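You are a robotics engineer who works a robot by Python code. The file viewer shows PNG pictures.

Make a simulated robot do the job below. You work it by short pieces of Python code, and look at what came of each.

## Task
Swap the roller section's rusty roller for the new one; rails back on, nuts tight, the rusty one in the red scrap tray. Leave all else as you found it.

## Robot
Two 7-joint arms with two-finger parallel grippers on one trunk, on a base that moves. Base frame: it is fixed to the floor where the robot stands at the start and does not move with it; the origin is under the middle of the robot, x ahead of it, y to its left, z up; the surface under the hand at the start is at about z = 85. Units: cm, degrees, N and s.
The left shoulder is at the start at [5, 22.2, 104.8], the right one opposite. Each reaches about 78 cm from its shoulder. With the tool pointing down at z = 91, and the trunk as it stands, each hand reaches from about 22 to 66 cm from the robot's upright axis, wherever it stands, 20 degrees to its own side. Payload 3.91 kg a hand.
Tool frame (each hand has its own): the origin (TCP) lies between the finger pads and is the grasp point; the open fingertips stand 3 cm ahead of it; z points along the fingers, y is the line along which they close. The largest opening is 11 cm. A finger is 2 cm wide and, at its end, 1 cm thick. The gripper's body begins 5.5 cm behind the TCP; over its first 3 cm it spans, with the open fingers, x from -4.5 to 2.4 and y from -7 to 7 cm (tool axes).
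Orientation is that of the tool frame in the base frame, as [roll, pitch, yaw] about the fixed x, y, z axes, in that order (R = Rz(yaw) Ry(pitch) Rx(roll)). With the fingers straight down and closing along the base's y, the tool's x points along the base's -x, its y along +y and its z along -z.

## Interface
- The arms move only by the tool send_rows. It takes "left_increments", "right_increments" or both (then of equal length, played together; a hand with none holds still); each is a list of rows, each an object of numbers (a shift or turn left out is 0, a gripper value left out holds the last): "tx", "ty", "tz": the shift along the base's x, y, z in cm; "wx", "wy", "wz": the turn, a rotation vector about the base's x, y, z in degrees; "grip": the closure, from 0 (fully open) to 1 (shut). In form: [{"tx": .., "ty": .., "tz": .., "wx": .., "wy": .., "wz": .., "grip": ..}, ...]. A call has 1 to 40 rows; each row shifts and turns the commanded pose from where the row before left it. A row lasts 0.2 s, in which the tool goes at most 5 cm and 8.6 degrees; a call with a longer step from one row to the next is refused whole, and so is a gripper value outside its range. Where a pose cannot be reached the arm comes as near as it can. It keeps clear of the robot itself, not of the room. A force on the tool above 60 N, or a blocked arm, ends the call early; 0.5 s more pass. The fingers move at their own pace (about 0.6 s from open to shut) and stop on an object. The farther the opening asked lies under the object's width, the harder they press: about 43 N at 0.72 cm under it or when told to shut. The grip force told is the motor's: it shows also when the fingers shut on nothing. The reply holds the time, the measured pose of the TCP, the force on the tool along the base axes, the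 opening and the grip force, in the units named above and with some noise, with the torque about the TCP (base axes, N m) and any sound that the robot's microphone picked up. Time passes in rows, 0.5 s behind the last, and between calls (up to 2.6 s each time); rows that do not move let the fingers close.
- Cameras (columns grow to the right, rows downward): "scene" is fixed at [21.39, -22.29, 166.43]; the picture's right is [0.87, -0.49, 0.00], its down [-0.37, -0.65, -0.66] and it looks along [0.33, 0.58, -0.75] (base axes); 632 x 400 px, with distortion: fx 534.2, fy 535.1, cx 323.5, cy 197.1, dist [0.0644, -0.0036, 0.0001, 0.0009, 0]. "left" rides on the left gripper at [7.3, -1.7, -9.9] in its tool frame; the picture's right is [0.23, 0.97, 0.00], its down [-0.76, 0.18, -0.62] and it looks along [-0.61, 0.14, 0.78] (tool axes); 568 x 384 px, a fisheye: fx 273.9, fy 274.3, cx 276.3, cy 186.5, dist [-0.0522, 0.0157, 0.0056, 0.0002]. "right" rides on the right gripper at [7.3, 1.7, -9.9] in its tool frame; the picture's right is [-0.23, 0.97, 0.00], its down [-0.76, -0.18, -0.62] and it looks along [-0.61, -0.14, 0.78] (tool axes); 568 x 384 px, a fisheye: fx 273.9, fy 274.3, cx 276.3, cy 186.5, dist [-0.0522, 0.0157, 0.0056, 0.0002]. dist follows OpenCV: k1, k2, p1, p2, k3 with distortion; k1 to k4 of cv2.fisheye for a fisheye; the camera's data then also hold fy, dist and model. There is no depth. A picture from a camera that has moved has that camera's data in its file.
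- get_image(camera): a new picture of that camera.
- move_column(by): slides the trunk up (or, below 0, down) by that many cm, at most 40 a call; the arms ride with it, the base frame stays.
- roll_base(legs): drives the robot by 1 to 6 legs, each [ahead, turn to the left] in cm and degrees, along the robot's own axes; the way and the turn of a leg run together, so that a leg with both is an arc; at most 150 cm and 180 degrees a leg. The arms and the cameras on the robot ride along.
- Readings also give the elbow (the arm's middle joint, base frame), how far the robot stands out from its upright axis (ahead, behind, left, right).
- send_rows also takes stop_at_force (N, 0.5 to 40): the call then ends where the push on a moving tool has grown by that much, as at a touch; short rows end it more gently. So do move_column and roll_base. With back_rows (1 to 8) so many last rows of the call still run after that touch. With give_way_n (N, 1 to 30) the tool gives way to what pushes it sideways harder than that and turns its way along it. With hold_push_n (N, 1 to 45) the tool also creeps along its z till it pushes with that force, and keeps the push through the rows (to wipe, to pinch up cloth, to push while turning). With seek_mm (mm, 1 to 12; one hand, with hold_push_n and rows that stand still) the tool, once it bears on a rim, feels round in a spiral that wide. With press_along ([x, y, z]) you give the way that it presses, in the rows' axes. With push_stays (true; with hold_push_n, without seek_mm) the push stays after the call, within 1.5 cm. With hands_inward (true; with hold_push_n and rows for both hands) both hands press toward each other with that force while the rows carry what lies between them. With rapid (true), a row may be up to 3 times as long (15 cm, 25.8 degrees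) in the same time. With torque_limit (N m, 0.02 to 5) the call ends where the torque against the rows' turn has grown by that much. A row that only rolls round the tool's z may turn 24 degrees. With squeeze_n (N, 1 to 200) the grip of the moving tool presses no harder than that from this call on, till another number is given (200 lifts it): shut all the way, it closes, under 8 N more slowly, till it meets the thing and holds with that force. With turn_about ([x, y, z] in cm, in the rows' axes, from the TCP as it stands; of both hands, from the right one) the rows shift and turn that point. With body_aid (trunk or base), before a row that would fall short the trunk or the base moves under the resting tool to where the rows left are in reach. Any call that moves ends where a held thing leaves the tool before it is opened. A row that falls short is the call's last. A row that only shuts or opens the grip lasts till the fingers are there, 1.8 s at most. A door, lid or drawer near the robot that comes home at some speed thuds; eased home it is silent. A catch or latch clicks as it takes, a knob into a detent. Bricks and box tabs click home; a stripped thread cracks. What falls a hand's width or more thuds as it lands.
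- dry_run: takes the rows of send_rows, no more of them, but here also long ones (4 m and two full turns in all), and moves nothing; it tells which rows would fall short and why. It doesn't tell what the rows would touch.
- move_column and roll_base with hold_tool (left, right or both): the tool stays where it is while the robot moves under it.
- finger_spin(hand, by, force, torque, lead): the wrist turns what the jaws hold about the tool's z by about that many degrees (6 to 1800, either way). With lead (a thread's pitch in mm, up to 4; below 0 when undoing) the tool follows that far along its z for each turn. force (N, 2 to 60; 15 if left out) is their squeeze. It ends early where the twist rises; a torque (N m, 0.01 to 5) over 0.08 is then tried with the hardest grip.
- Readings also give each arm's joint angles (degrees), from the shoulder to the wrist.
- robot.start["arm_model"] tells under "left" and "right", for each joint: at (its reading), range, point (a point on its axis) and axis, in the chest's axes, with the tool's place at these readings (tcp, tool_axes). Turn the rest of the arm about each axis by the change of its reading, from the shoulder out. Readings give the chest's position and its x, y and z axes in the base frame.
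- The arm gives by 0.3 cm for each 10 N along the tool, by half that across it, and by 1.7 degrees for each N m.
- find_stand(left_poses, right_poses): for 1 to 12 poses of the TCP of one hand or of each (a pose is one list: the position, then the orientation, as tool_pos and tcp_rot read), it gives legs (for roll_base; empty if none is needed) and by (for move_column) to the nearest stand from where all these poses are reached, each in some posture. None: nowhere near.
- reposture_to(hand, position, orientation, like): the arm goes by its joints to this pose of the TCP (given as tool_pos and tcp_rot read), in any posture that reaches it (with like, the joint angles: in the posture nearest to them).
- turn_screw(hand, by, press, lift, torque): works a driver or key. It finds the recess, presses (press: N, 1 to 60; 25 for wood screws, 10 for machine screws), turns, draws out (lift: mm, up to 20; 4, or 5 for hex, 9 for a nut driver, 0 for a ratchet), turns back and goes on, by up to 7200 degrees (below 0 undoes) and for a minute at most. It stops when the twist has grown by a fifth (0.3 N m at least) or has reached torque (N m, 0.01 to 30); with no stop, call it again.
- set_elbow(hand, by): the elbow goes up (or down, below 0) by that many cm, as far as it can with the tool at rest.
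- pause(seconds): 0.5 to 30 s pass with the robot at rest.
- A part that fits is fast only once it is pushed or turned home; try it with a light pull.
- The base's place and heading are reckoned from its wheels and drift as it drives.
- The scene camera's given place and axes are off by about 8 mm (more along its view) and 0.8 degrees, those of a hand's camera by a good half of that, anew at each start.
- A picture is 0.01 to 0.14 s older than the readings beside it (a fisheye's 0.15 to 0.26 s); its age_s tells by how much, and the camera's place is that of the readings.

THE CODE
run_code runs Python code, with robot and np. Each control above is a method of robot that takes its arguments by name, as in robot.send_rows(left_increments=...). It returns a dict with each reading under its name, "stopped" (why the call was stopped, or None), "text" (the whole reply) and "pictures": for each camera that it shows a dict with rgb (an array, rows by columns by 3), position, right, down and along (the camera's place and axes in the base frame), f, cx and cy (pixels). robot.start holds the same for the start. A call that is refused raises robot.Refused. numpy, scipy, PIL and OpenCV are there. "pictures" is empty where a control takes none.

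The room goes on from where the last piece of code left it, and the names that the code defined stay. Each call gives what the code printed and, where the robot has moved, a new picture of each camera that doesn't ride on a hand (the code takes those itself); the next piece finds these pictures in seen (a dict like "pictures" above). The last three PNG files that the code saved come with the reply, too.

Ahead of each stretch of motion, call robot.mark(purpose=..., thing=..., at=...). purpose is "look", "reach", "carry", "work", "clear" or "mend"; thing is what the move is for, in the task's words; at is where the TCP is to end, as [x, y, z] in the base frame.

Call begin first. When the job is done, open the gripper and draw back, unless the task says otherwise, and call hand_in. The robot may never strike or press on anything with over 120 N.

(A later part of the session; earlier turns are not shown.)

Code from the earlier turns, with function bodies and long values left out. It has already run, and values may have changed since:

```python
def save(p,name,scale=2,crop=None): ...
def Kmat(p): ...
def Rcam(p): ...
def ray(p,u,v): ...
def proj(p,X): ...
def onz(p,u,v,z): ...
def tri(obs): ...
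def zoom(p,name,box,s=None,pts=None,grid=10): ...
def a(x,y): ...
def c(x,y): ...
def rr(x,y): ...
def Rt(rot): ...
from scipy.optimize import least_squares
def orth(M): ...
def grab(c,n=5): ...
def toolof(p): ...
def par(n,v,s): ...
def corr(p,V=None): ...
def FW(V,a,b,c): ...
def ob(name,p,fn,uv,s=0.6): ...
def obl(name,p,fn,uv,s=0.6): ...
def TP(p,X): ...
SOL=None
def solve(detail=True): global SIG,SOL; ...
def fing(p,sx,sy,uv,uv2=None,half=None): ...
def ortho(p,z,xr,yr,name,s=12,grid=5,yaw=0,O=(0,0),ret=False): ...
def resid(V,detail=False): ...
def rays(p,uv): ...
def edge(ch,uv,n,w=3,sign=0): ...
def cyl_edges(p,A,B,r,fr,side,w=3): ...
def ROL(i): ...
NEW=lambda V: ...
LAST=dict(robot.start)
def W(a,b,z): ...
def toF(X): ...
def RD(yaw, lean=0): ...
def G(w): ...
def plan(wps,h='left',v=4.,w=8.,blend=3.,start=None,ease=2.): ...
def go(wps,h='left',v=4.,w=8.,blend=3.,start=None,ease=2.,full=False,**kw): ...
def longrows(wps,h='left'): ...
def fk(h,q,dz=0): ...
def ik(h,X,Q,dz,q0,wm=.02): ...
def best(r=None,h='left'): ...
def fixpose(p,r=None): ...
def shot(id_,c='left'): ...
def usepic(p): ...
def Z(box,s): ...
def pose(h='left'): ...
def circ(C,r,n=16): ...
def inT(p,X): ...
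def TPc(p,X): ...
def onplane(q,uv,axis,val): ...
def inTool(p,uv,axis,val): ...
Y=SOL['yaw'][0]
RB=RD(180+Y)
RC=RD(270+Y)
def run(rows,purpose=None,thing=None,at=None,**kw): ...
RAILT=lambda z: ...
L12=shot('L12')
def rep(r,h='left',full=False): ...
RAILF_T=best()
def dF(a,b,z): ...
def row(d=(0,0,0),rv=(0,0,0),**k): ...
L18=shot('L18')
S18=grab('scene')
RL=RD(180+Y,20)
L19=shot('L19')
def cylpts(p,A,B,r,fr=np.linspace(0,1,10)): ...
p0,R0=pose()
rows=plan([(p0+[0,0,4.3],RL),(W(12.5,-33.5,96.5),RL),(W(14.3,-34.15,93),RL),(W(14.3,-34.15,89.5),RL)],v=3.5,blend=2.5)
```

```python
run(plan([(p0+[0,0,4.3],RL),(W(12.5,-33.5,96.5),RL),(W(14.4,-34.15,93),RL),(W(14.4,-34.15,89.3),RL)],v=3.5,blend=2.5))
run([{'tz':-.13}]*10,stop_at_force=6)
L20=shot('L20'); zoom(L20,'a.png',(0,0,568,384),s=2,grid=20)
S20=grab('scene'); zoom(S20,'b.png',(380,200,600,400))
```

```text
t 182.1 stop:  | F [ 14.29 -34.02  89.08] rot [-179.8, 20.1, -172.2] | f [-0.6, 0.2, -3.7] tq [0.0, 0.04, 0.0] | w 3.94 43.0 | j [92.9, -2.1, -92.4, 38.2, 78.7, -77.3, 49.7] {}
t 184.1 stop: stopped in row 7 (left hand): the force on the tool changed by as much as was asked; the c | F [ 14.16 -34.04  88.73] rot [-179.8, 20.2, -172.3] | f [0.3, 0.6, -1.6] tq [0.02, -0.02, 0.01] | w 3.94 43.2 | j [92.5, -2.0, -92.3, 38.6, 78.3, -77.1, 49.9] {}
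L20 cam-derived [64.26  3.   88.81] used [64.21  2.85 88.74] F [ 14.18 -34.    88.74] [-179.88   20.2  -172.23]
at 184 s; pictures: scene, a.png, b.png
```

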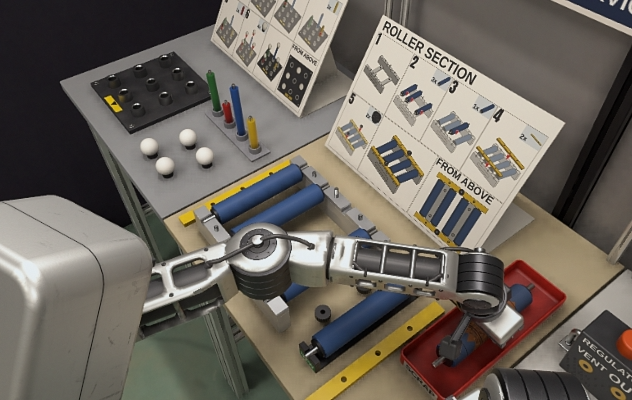

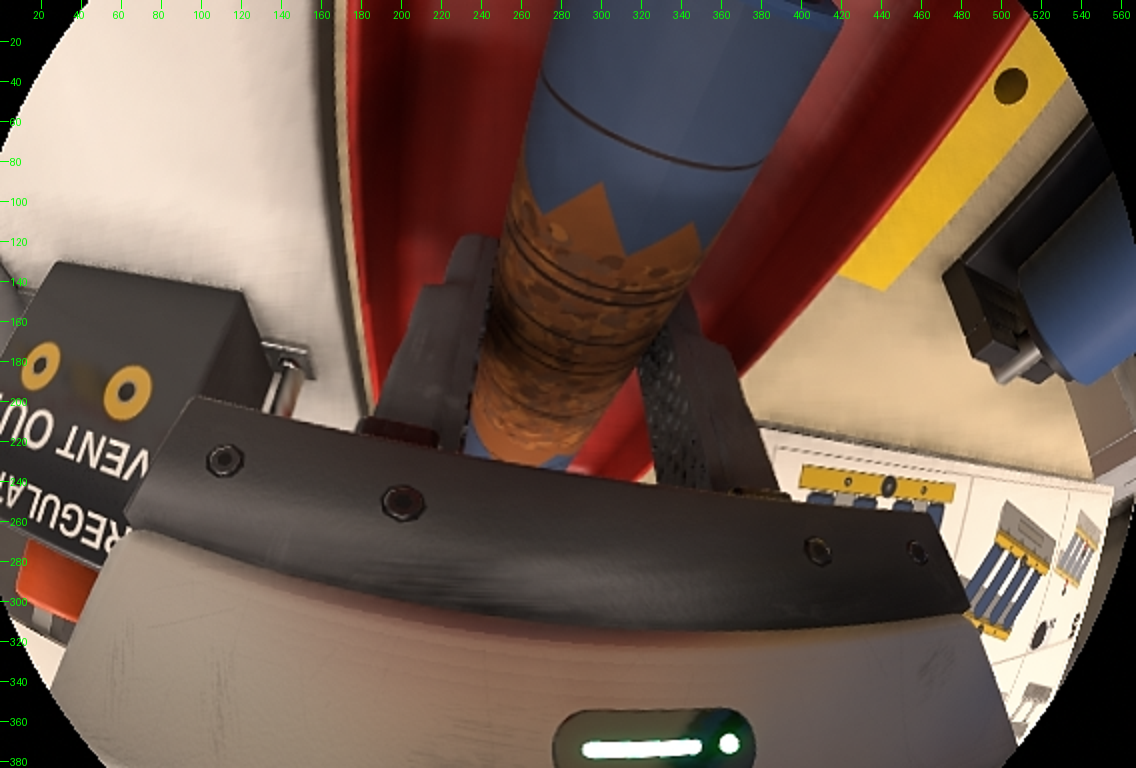

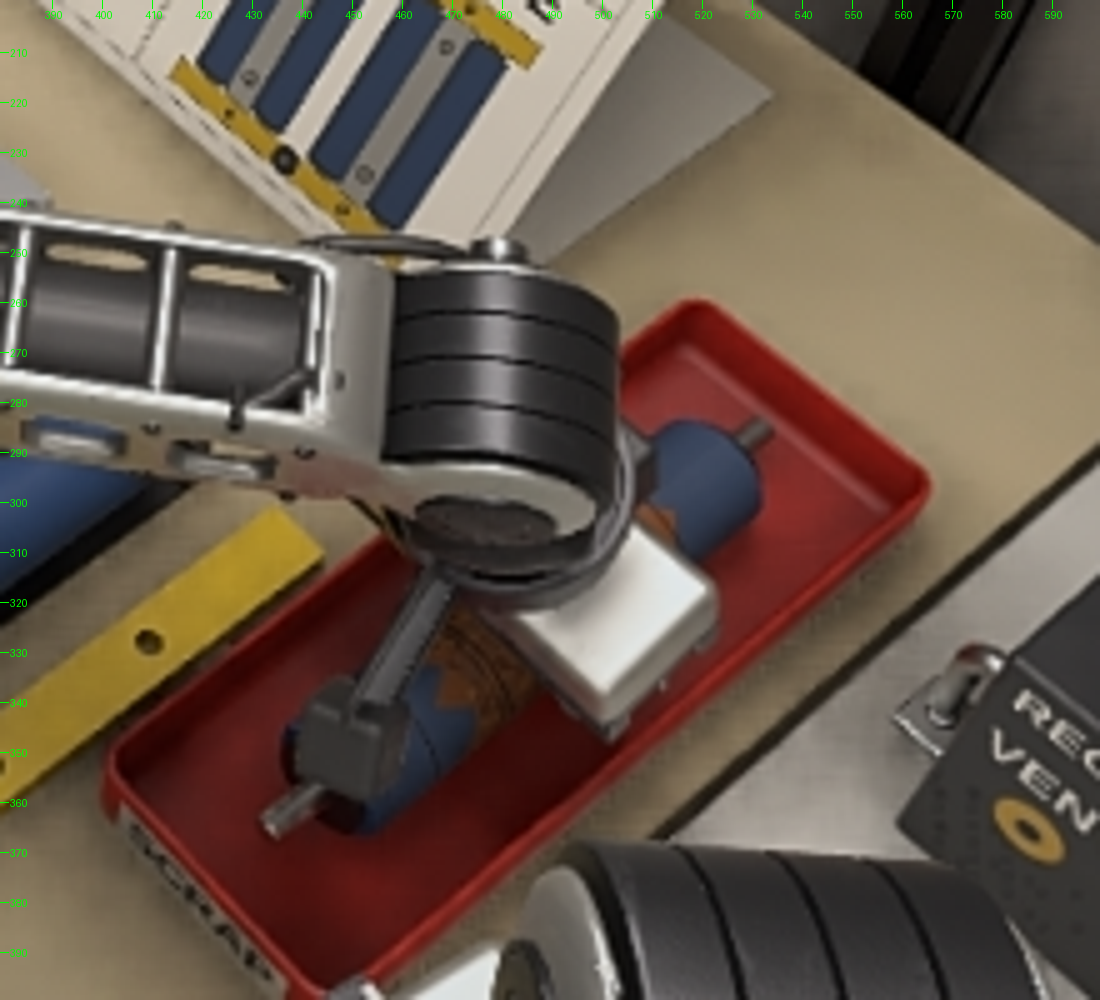

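```python
p0,R0=pose()
run([{'grip':G(5.2)}],'clear','rusty roller',p0+[-2,0,7])
run(plan([(p0+dF(-1.5,0,4.5),RL),(p0+dF(-4,1.5,7.5),RD(180+Y,16)),(W(.12,-21.1,96),RB),(W(.12,-21.1,89.65),RB)],v=3.5,blend=2.5,start=(p0,R0))+[{}]*2,'reach','new roller',W(.12,-21.1,89.55))
L21=shot('L21')
zoom(L21,'a.png',(0,0,568,384),s=2,pts=np.r_[cylpts(L21,*NEW(SOL)),cylpts(L21,*ROL(3)(SOL))],grid=20)
S21=grab('scene'); zoom(S21,'b.png',(180,135,430,385))
```

```text
t 184.8 stop:  | F [ 14.19 -34.    88.75] rot [-179.8, 20.2, -172.2] | f [0.04, 0.08, -0.28] tq [-0.01, 0.01, 0.0] | w 5.22 0.1 | j [92.5, -2.0, -92.3, 38.5, 78.2, -77.1, 49.8] {}
t 187.5 stop:  | F [  0.13 -21.05  89.54] rot [179.7, 0.0, -172.0] | f [-0.19, 0.12, 0.23] tq [-0.03, 0.02, 0.01] | w 5.22 0.1 | j [92.6, 32.5, -87.2, 89.1, 92.0, -94.5, 64.7] {}
L21 cam-derived [48.58 13.71 89.53] used [48.54 13.76 89.54] F [  0.14 -21.06  89.54] [ 179.73    0.11 -172.03]
at 188 s; pictures: scene, a.png, b.png
```

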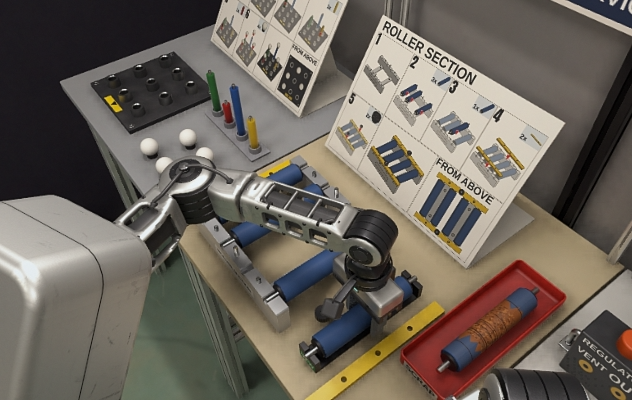

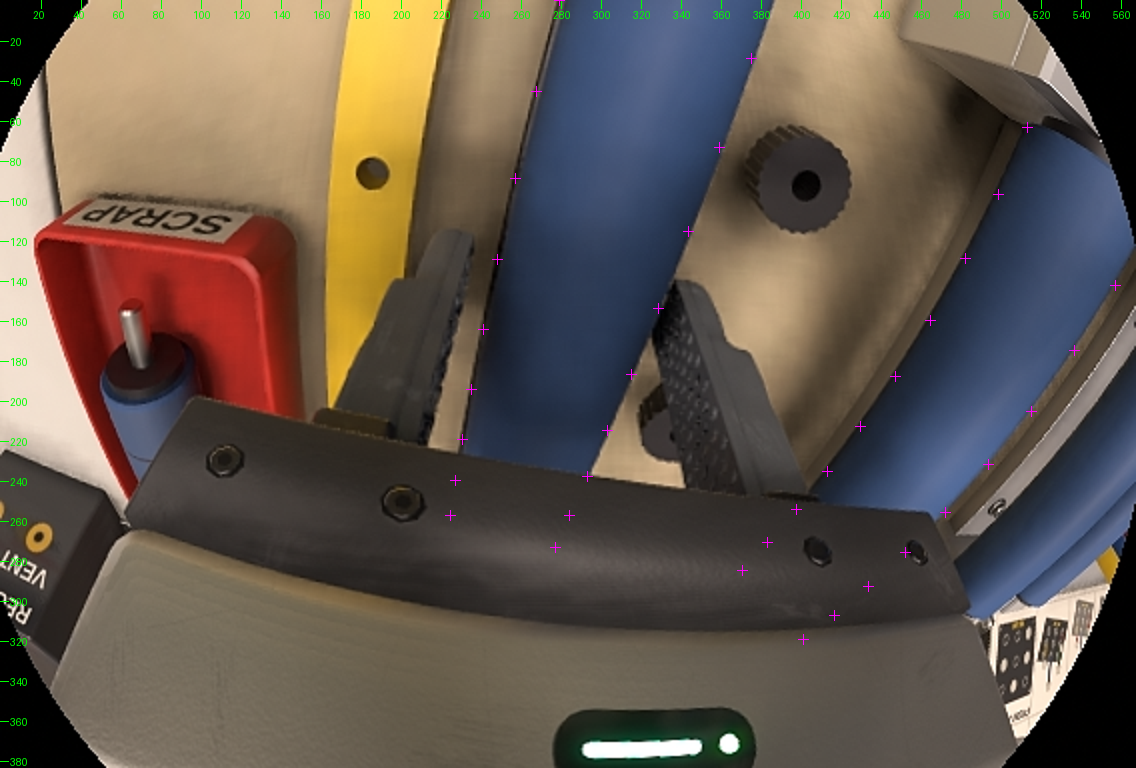

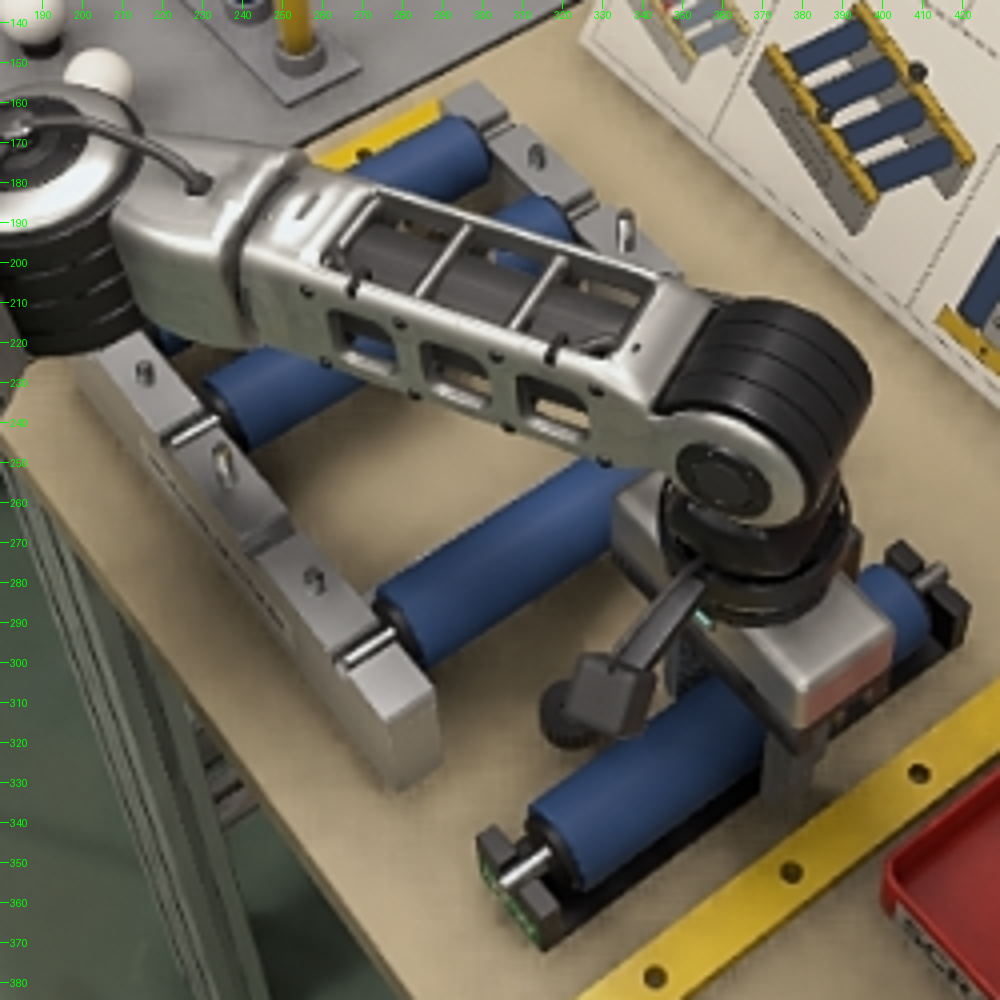

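```python
run([{'grip':1},{}])
NEWG=best(); L22=shot('L22')
p0,R0=pose()
run(plan([(p0+[0,0,8.5],R0),(W(0,-3.5,98),RB),(W(0,-3.5,94.6),RB)],v=2.8,blend=2)+[{}]*2,'carry','new roller',W(0,-3.5,91.9))
L23=shot('L23')
zoom(L23,'a.png',(0,0,568,384),s=2,pts=np.r_[cylpts(L23,*ROL(1)(SOL)),cylpts(L23,*ROL(3)(SOL)),cylpts(L23,W(-9,-3.5,93.02),W(9,-3.5,93.02),1.94)],grid=20)
S23=grab('scene'); zoom(S23,'b.png',(220,170,380,300),pts=proj(corr(S23),[W(a_,-3.5,z_) for a_ in (-11.6,11.6) for z_ in (93.02,90.3)]+[W(a_,b_,90.3) for a_ in (-11.6,11.6) for b_ in (3.5,-10.5)]))
```

```text
t 188.5 stop:  | F [  0.09 -20.97  89.57] rot [179.6, 0.1, -171.9] | f [-0.57, 1.25, 0.06] tq [0.12, -0.27, -0.02] | w 3.89 42.7 | j [92.6, 32.5, -87.2, 89.0, 91.9, -94.6, 64.6] {}
L22 cam-derived [48.55 13.78 89.67] used [48.49 13.83 89.59] F [  0.1  -20.99  89.59] [ 179.58    0.11 -171.89]
t 191.5 stop:  | F [ 0.2  -3.55 94.76] rot [-179.8, -0.3, -172.4] | f [-0.22, -0.23, -4.07] tq [0.02, 0.02, 0.0] | w 3.89 42.9 | j [96.2, 57.6, -82.8, 93.3, 94.4, -102.3, 44.1] {}
L23 cam-derived [46.2  31.17 94.88] used [46.22 31.13 94.78] F [ 0.2  -3.54 94.78] [-179.84   -0.19 -172.32]
at 192 s; pictures: scene, a.png, b.png
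```

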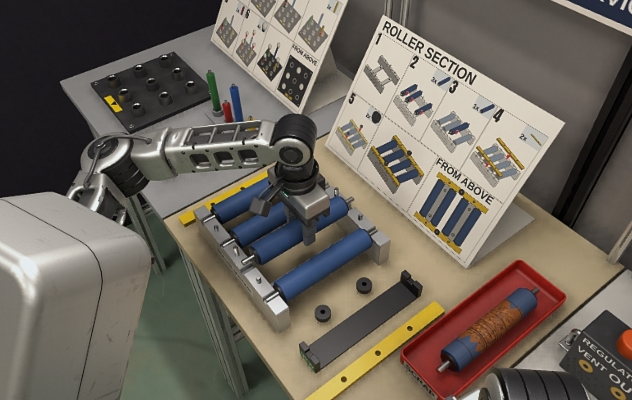

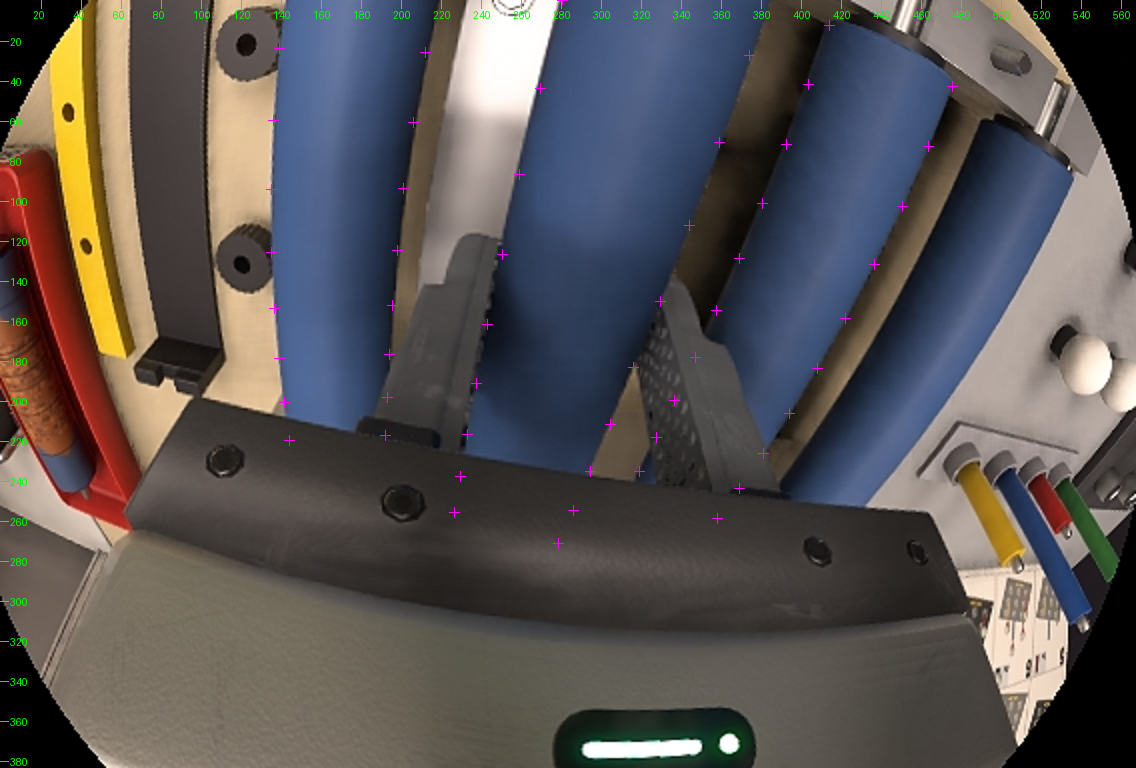

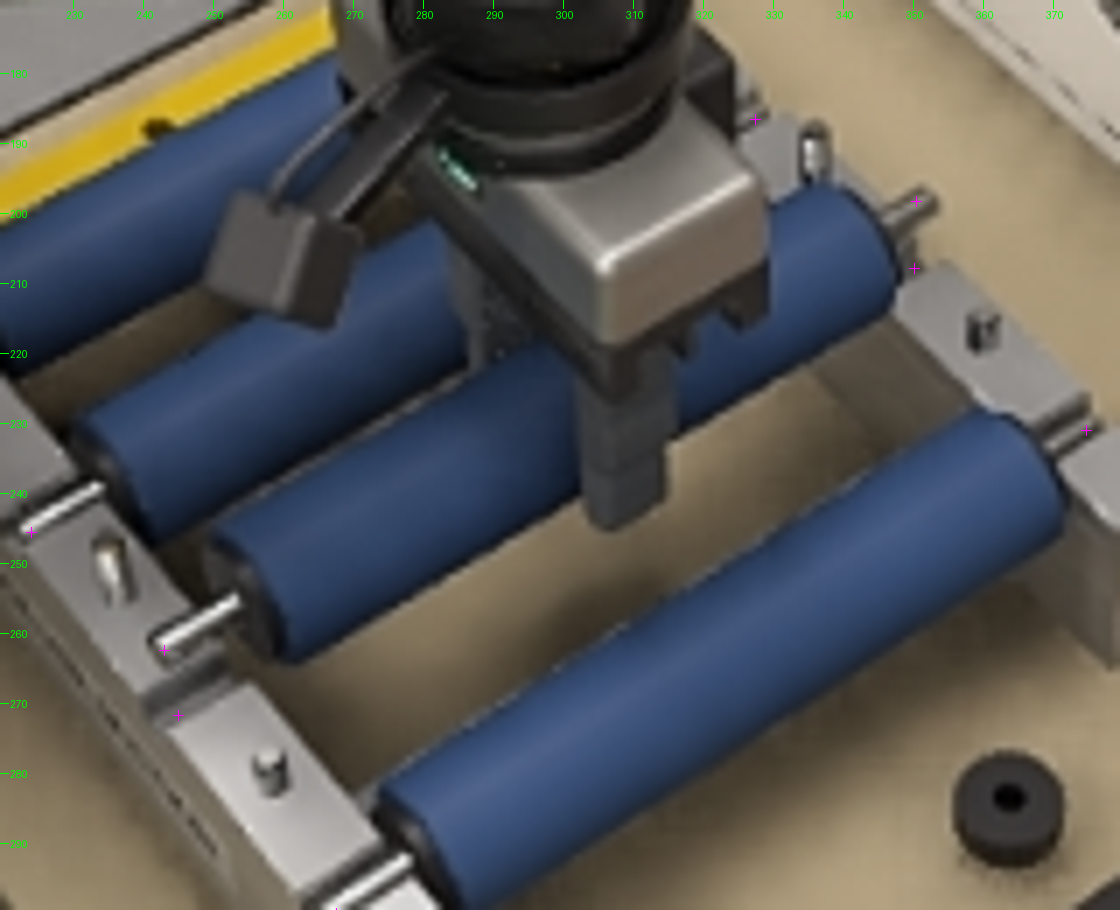

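```python
rv=(RD(180+Y+.1)*best()[1].inv()).as_rotvec(degrees=True)*.8
run([row(dF(-.15,.03,-.4),rv),{'tz':-.5},{'tz':-.5}]+[{'tz':-.25}]*4+[{'tz':-.15}]*7,stop_at_force=8)
L24=shot('L24')
zoom(L24,'a.png',(0,0,568,384),s=2,pts=np.r_[cylpts(L24,*ROL(1)(SOL)),cylpts(L24,*ROL(3)(SOL)),cylpts(L24,*ROL(2)(SOL))],grid=20)
S24=grab('scene'); zoom(S24,'b.png',(220,170,380,300))
```

```text
t 193.7 stop: stopped in row 8 (left hand): the force on the tool changed by as much as was asked; the c | F [ 0.09 -3.6  92.76] rot [-179.9, 0.2, -172.0] | f [0.9, 0.7, -3.6] tq [0.03, -0.03, 0.02] | w 3.89 43.2 | j [93.7, 58.5, -83.2, 95.1, 92.8, -99.6, 44.9] {}
L24 cam-derived [46.16 31.12 92.72] used [46.13 31.07 92.75] F [ 0.1  -3.58 92.75] [ 179.98    0.16 -171.98]
at 194 s; pictures: scene, a.png, b.png
```

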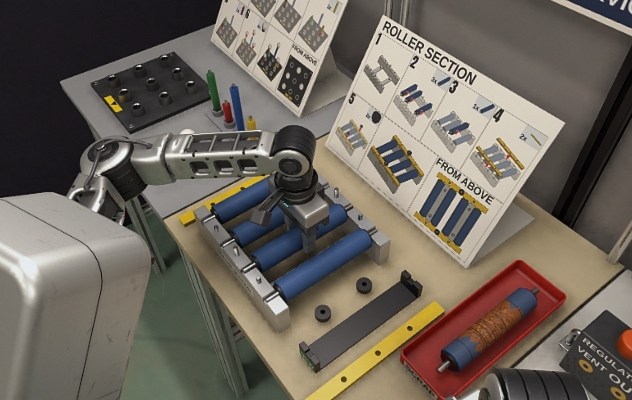

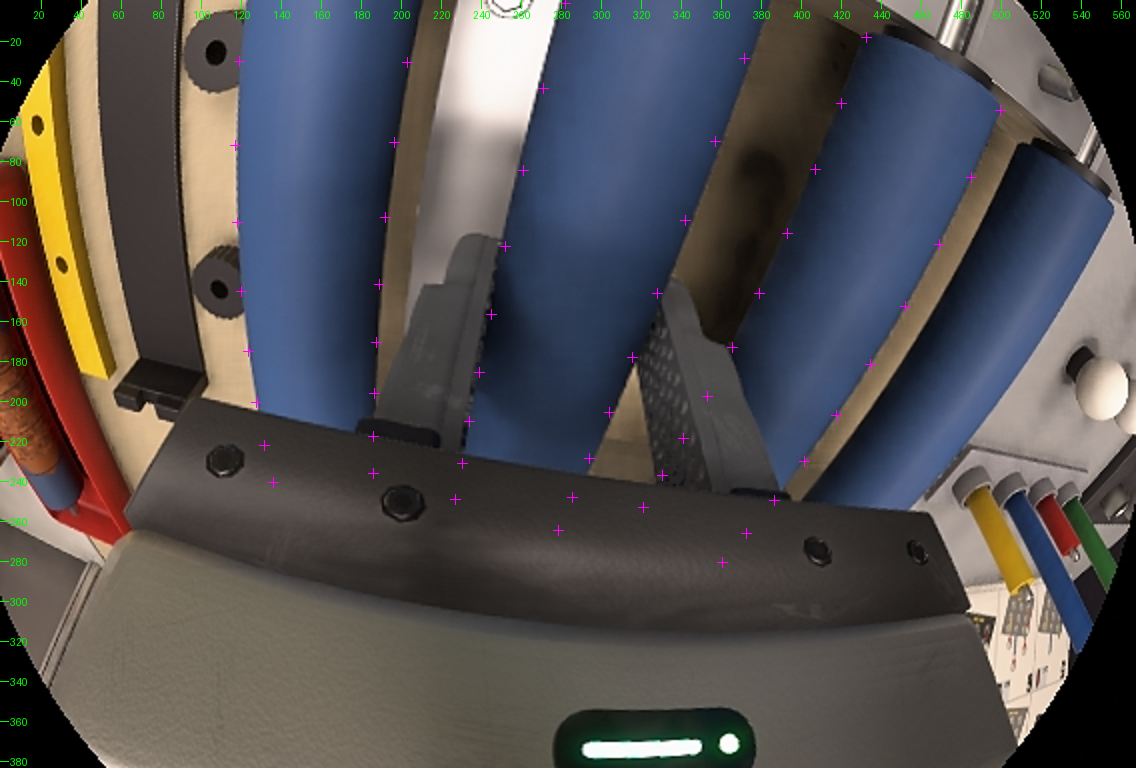

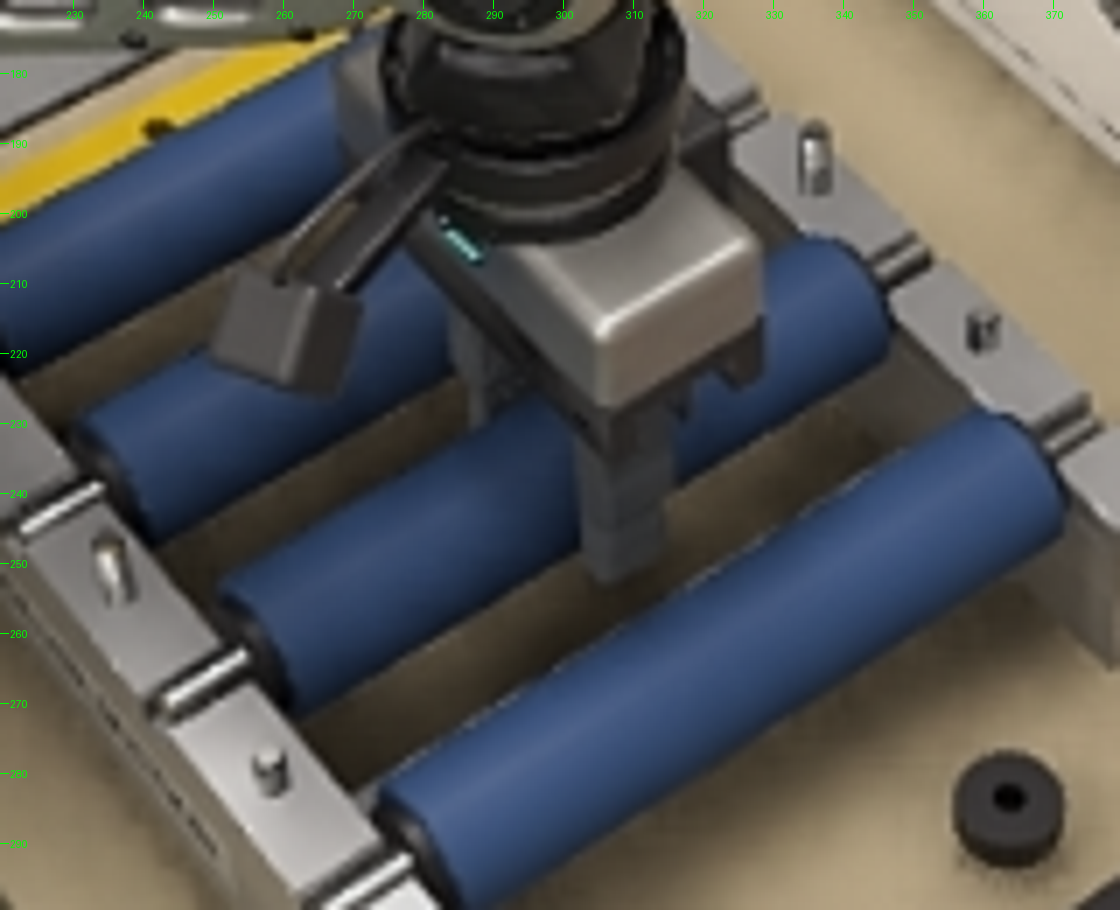

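```python
print(LAST['text'][-400:])
def fitcyl(p,b0,z0,lo,hi,fixz=True,sides=(1,-1),w=6,lohi2=None):
    q=corr(p); E=[]
    for sd in sides:
        l,h=(lo,hi) if (sd==1 or lohi2 is None) else lohi2
        e=cyl_edges(p,W(-9,b0,z0),W(9,b0,z0),1.93,np.linspace(l,h,14),sd,w)
        if len(e): E.append(e[e[:,1]>4])
    E=np.concatenate(E); D=rays(q,E)
    def f(x):
        A,B=W(-9,x[0]-9*np.radians(x[1]),x[2]),W(9,x[0]+9*np.radians(x[1]),x[2]); nn=np.cross(D,B-A); nn/=np.linalg.norm(nn,axis=1)[:,None]
        return np.abs(nn@(A-q['position']))-1.94
    r=least_squares(f,[b0,0,z0],loss='soft_l1',f_scale=.02); return r.x,np.median(np.abs(r.fun)),E
pts=[]
for b0,z0,lo,hi in [(3.5,90.35,.05,.35),(-10.5,90.35,.1,.7),(-3.5,91.15,.12,.45)]:
    x,e,E=fitcyl(L24,b0,z0,lo,hi); print(x,e); pts+=list(E)
for p,b0,z0 in [(L21,-21.1,87.95),(L22,-21.1,87.95),(L23,-3.5,93.2)]: print(fitcyl(p,b0,z0,.12,.45)[:2])
zoom(L24,'a.png',(0,0,568,384),s=2,pts=pts,grid=20)
```

```text
travel left (down, up): [-29.6, 18.6]
robot x, y, heading: [-0.03, -0.34, 0.3]
stands out: [50.8, 29.3, 53.0, 46.2]
chest position: [0.01, -0.04, 105.42]
chest axes: [[1.0, -0.0001, -0.0002], [0.0001, 1.0, -0.0002], [0.0002, 0.0002, 1.0]]
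stopped in row 8 (left hand): the force on the tool changed by as much as was asked; the commanded pose now lies on the row's line, as far along as the tool got
[ 3.3   0.07 90.62] 0.000785514902358786
[-10.38  -0.13  90.56] 0.0031477235364884004
[-3.61 -0.15 91.12] 0.00293403865157027
(array([-21.02,  -0.25,  87.93]), np.float64(0.005722233653353115))
(array([-21.04,  -0.22,  88.01]), np.float64(0.008374286251823015))
(array([-3.58, -0.47, 93.2 ]), np.float64(0.003766926369776158))
at 194 s; pictures: a.png
```

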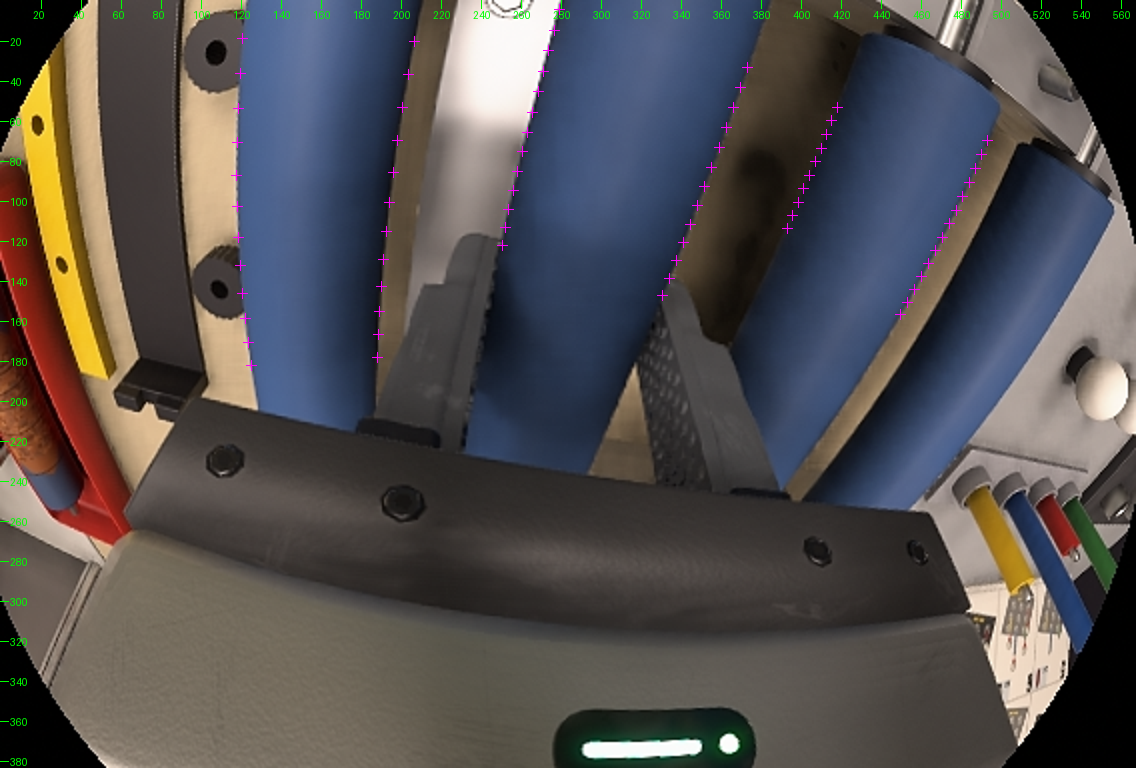

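```python
run([row(dF(-.02,.11,0),(0,0,.08))]+[{'tz':-.15}]*8,stop_at_force=10)
L24=shot('L24')
for b0,z0,lo,hi in [(3.5,90.35,.05,.35),(-10.5,90.35,.1,.7),(-3.5,best()[0][2]-1.6,.12,.45)]: print(fitcyl(L24,b0,z0,lo,hi)[:2])
S24=grab('scene'); zoom(S24,'b.png',(220,170,380,300))
```

```text
t 196.1 stop: stopped in row 9 (left hand): the force on the tool changed by as much as was asked; the c | F [ 0.07 -3.54 92.21] rot [-179.9, 0.1, -172.0] | f [0.2, 0.2, -1.6] tq [0.01, -0.09, 0.04] | w 3.89 42.3 | j [92.9, 58.7, -83.1, 95.3, 92.3, -99.0, 44.8] {}
L24 cam-derived [46.18 31.26 92.17] used [46.11 31.15 92.2 ] F [ 0.09 -3.51 92.2 ] [-179.96    0.25 -172.01]
(array([ 3.34,  0.16, 90.61]), np.float64(0.003100700026531955))
(array([-10.35,  -0.23,  90.59]), np.float64(0.0029481707230070153))
(array([-3.55, -0.22, 90.59]), np.float64(0.004153234756263169))
at 196 s; pictures: scene, b.png
```

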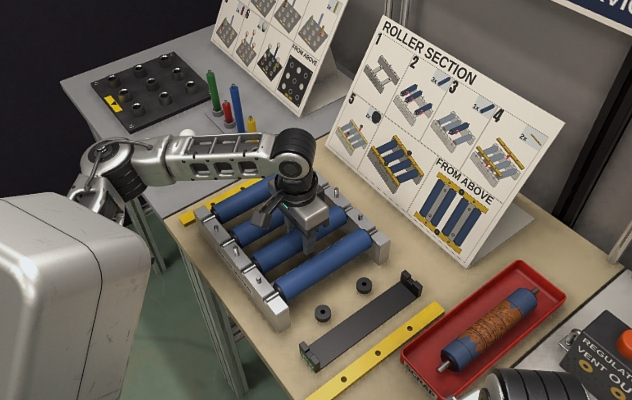

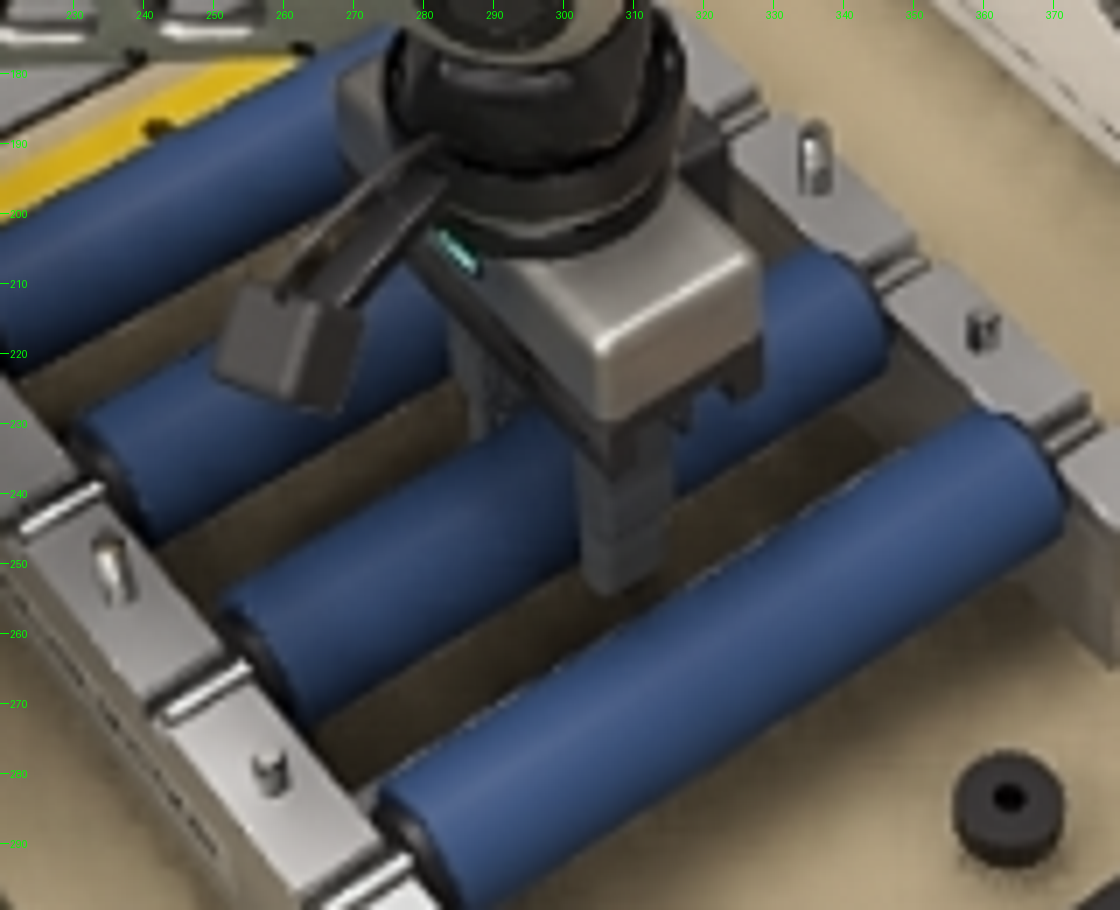

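```python
p0,R0=pose()
run([{'grip':G(5.2)}],'clear','new roller',p0+[0,0,6])
XT=RAILF_T[0]*[1,1,0]
run(plan([(p0+[0,0,6.3],RB,5.2),(XT+[0,0,98.5],RB,3.7),(XT+[0,0,88.4],RB,3.7)],v=3.5,blend=2.5,start=(p0,R0))+[{}]*2,'reach','far rail',XT+[0,0,88.25])
L25=shot('L25'); zoom(L25,'a.png',(180,0,400,250),pts=TPc(L25,RAILT(2.35)))
S25=grab('scene'); zoom(S25,'b.png',(180,135,400,335))
```

```text
t 196.7 stop:  | F [ 0.07 -3.58 92.18] rot [-179.9, 0.1, -172.0] | f [-0.12, 0.32, -0.9] tq [0.02, -0.01, 0.0] | w 5.22 0.0 | j [92.9, 58.7, -83.1, 95.4, 92.4, -99.0, 45.0] {}
t 199.8 stop:  | F [ 0.01 17.48 88.52] rot [-180.0, 0.1, -172.1] | f [0.45, -0.06, -0.46] tq [0.02, 0.0, 0.01] | w 3.73 0.0 | j [86.9, 75.5, -82.3, 77.0, 88.2, -94.3, 9.2] {}
L25 cam-derived [43.01 51.89 88.48] used [43.13 51.92 88.51] F [-0.03 17.47 88.51] [-179.97    0.14 -172.07]
at 200 s; pictures: scene, a.png, b.png
```

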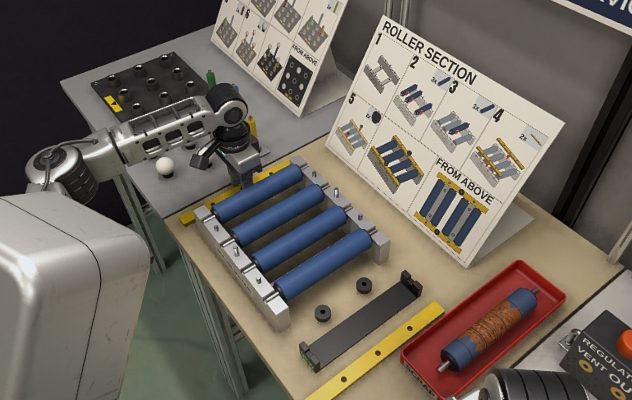

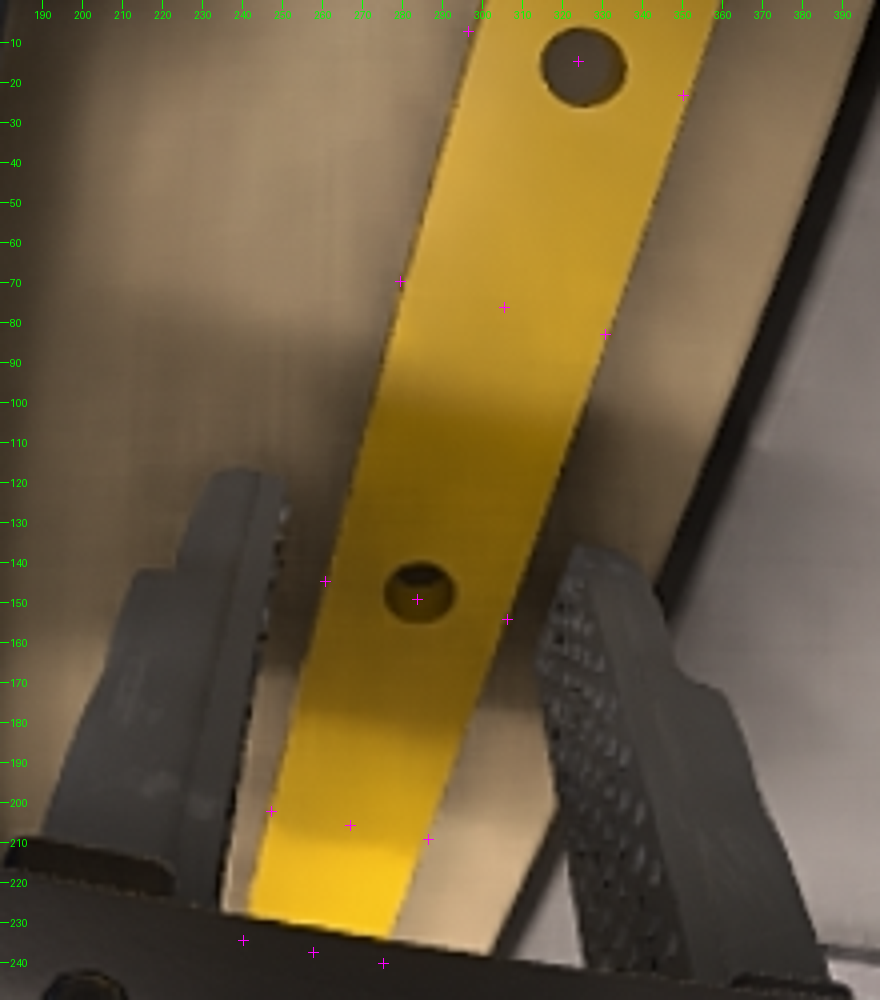

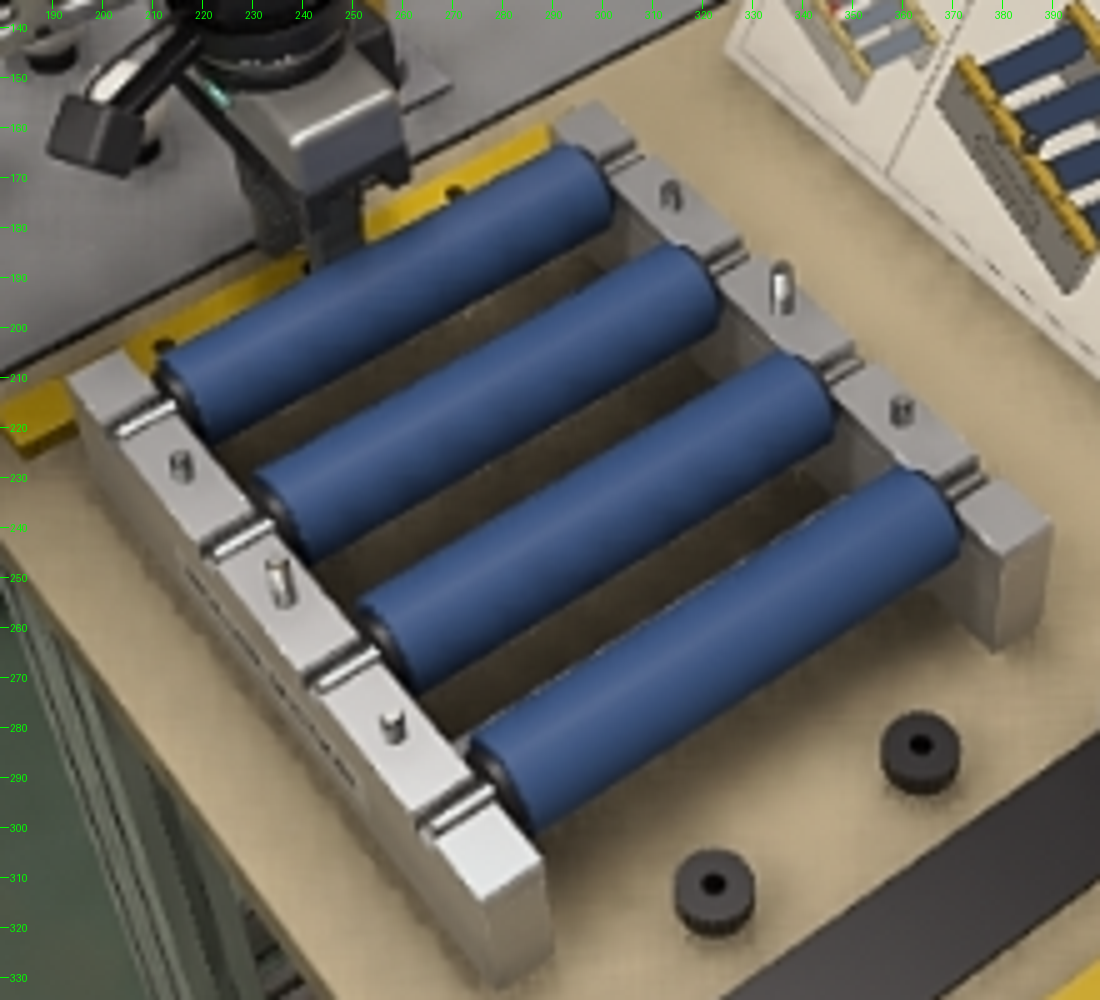

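```python
run([row(dF(.06,0,-.25),grip=G(3.3)),{'grip':1},{}])
L26=shot('L26'); p0,R0=pose(); ZG=p0[2]
run(plan([(p0+[0,0,11],R0),(W(11,0,99.3),RC),(W(11,0,97.0),RC)],v=3,w=7.5,blend=1.5)+[{}]*2,'carry','far rail',W(11,0,94.25))
L27=shot('L27')
zoom(L27,'a.png',(180,0,400,250),pts=TPc(L27,RAILT(2.35))); zoom(L27,'b.png',(290,0,380,60)); zoom(L12,'c.png',(290,0,380,60))
```

```text
t 200.7 stop:  | F [-0.01 17.46 88.31] rot [-179.9, 0.2, -172.1] | f [0.33, 0.46, 3.06] tq [0.0, 0.02, 0.01] | w 2.36 43.1 | j [86.6, 75.5, -82.3, 76.9, 88.2, -94.0, 9.2] {}
L26 cam-derived [43.21 51.93 88.14] used [43.17 51.91 88.28] F [ 0.   17.46 88.28] [ 179.99    0.24 -172.05]
t 205.2 stop:  | F [11.29 -0.13 96.84] rot [-180.0, -0.2, -82.5] | f [0.06, -0.4, -1.7] tq [0.0, -0.04, -0.01] | w 2.36 42.8 | j [96.3, 39.2, -76.8, 50.8, 83.1, -106.2, 108.8] {}
L27 cam-derived [56.62 36.01 96.88] used [56.71 36.01 96.85] F [11.26 -0.13 96.85] [-179.99   -0.13  -82.35]
at 205 s; pictures: scene, a.png, b.png, c.png
```

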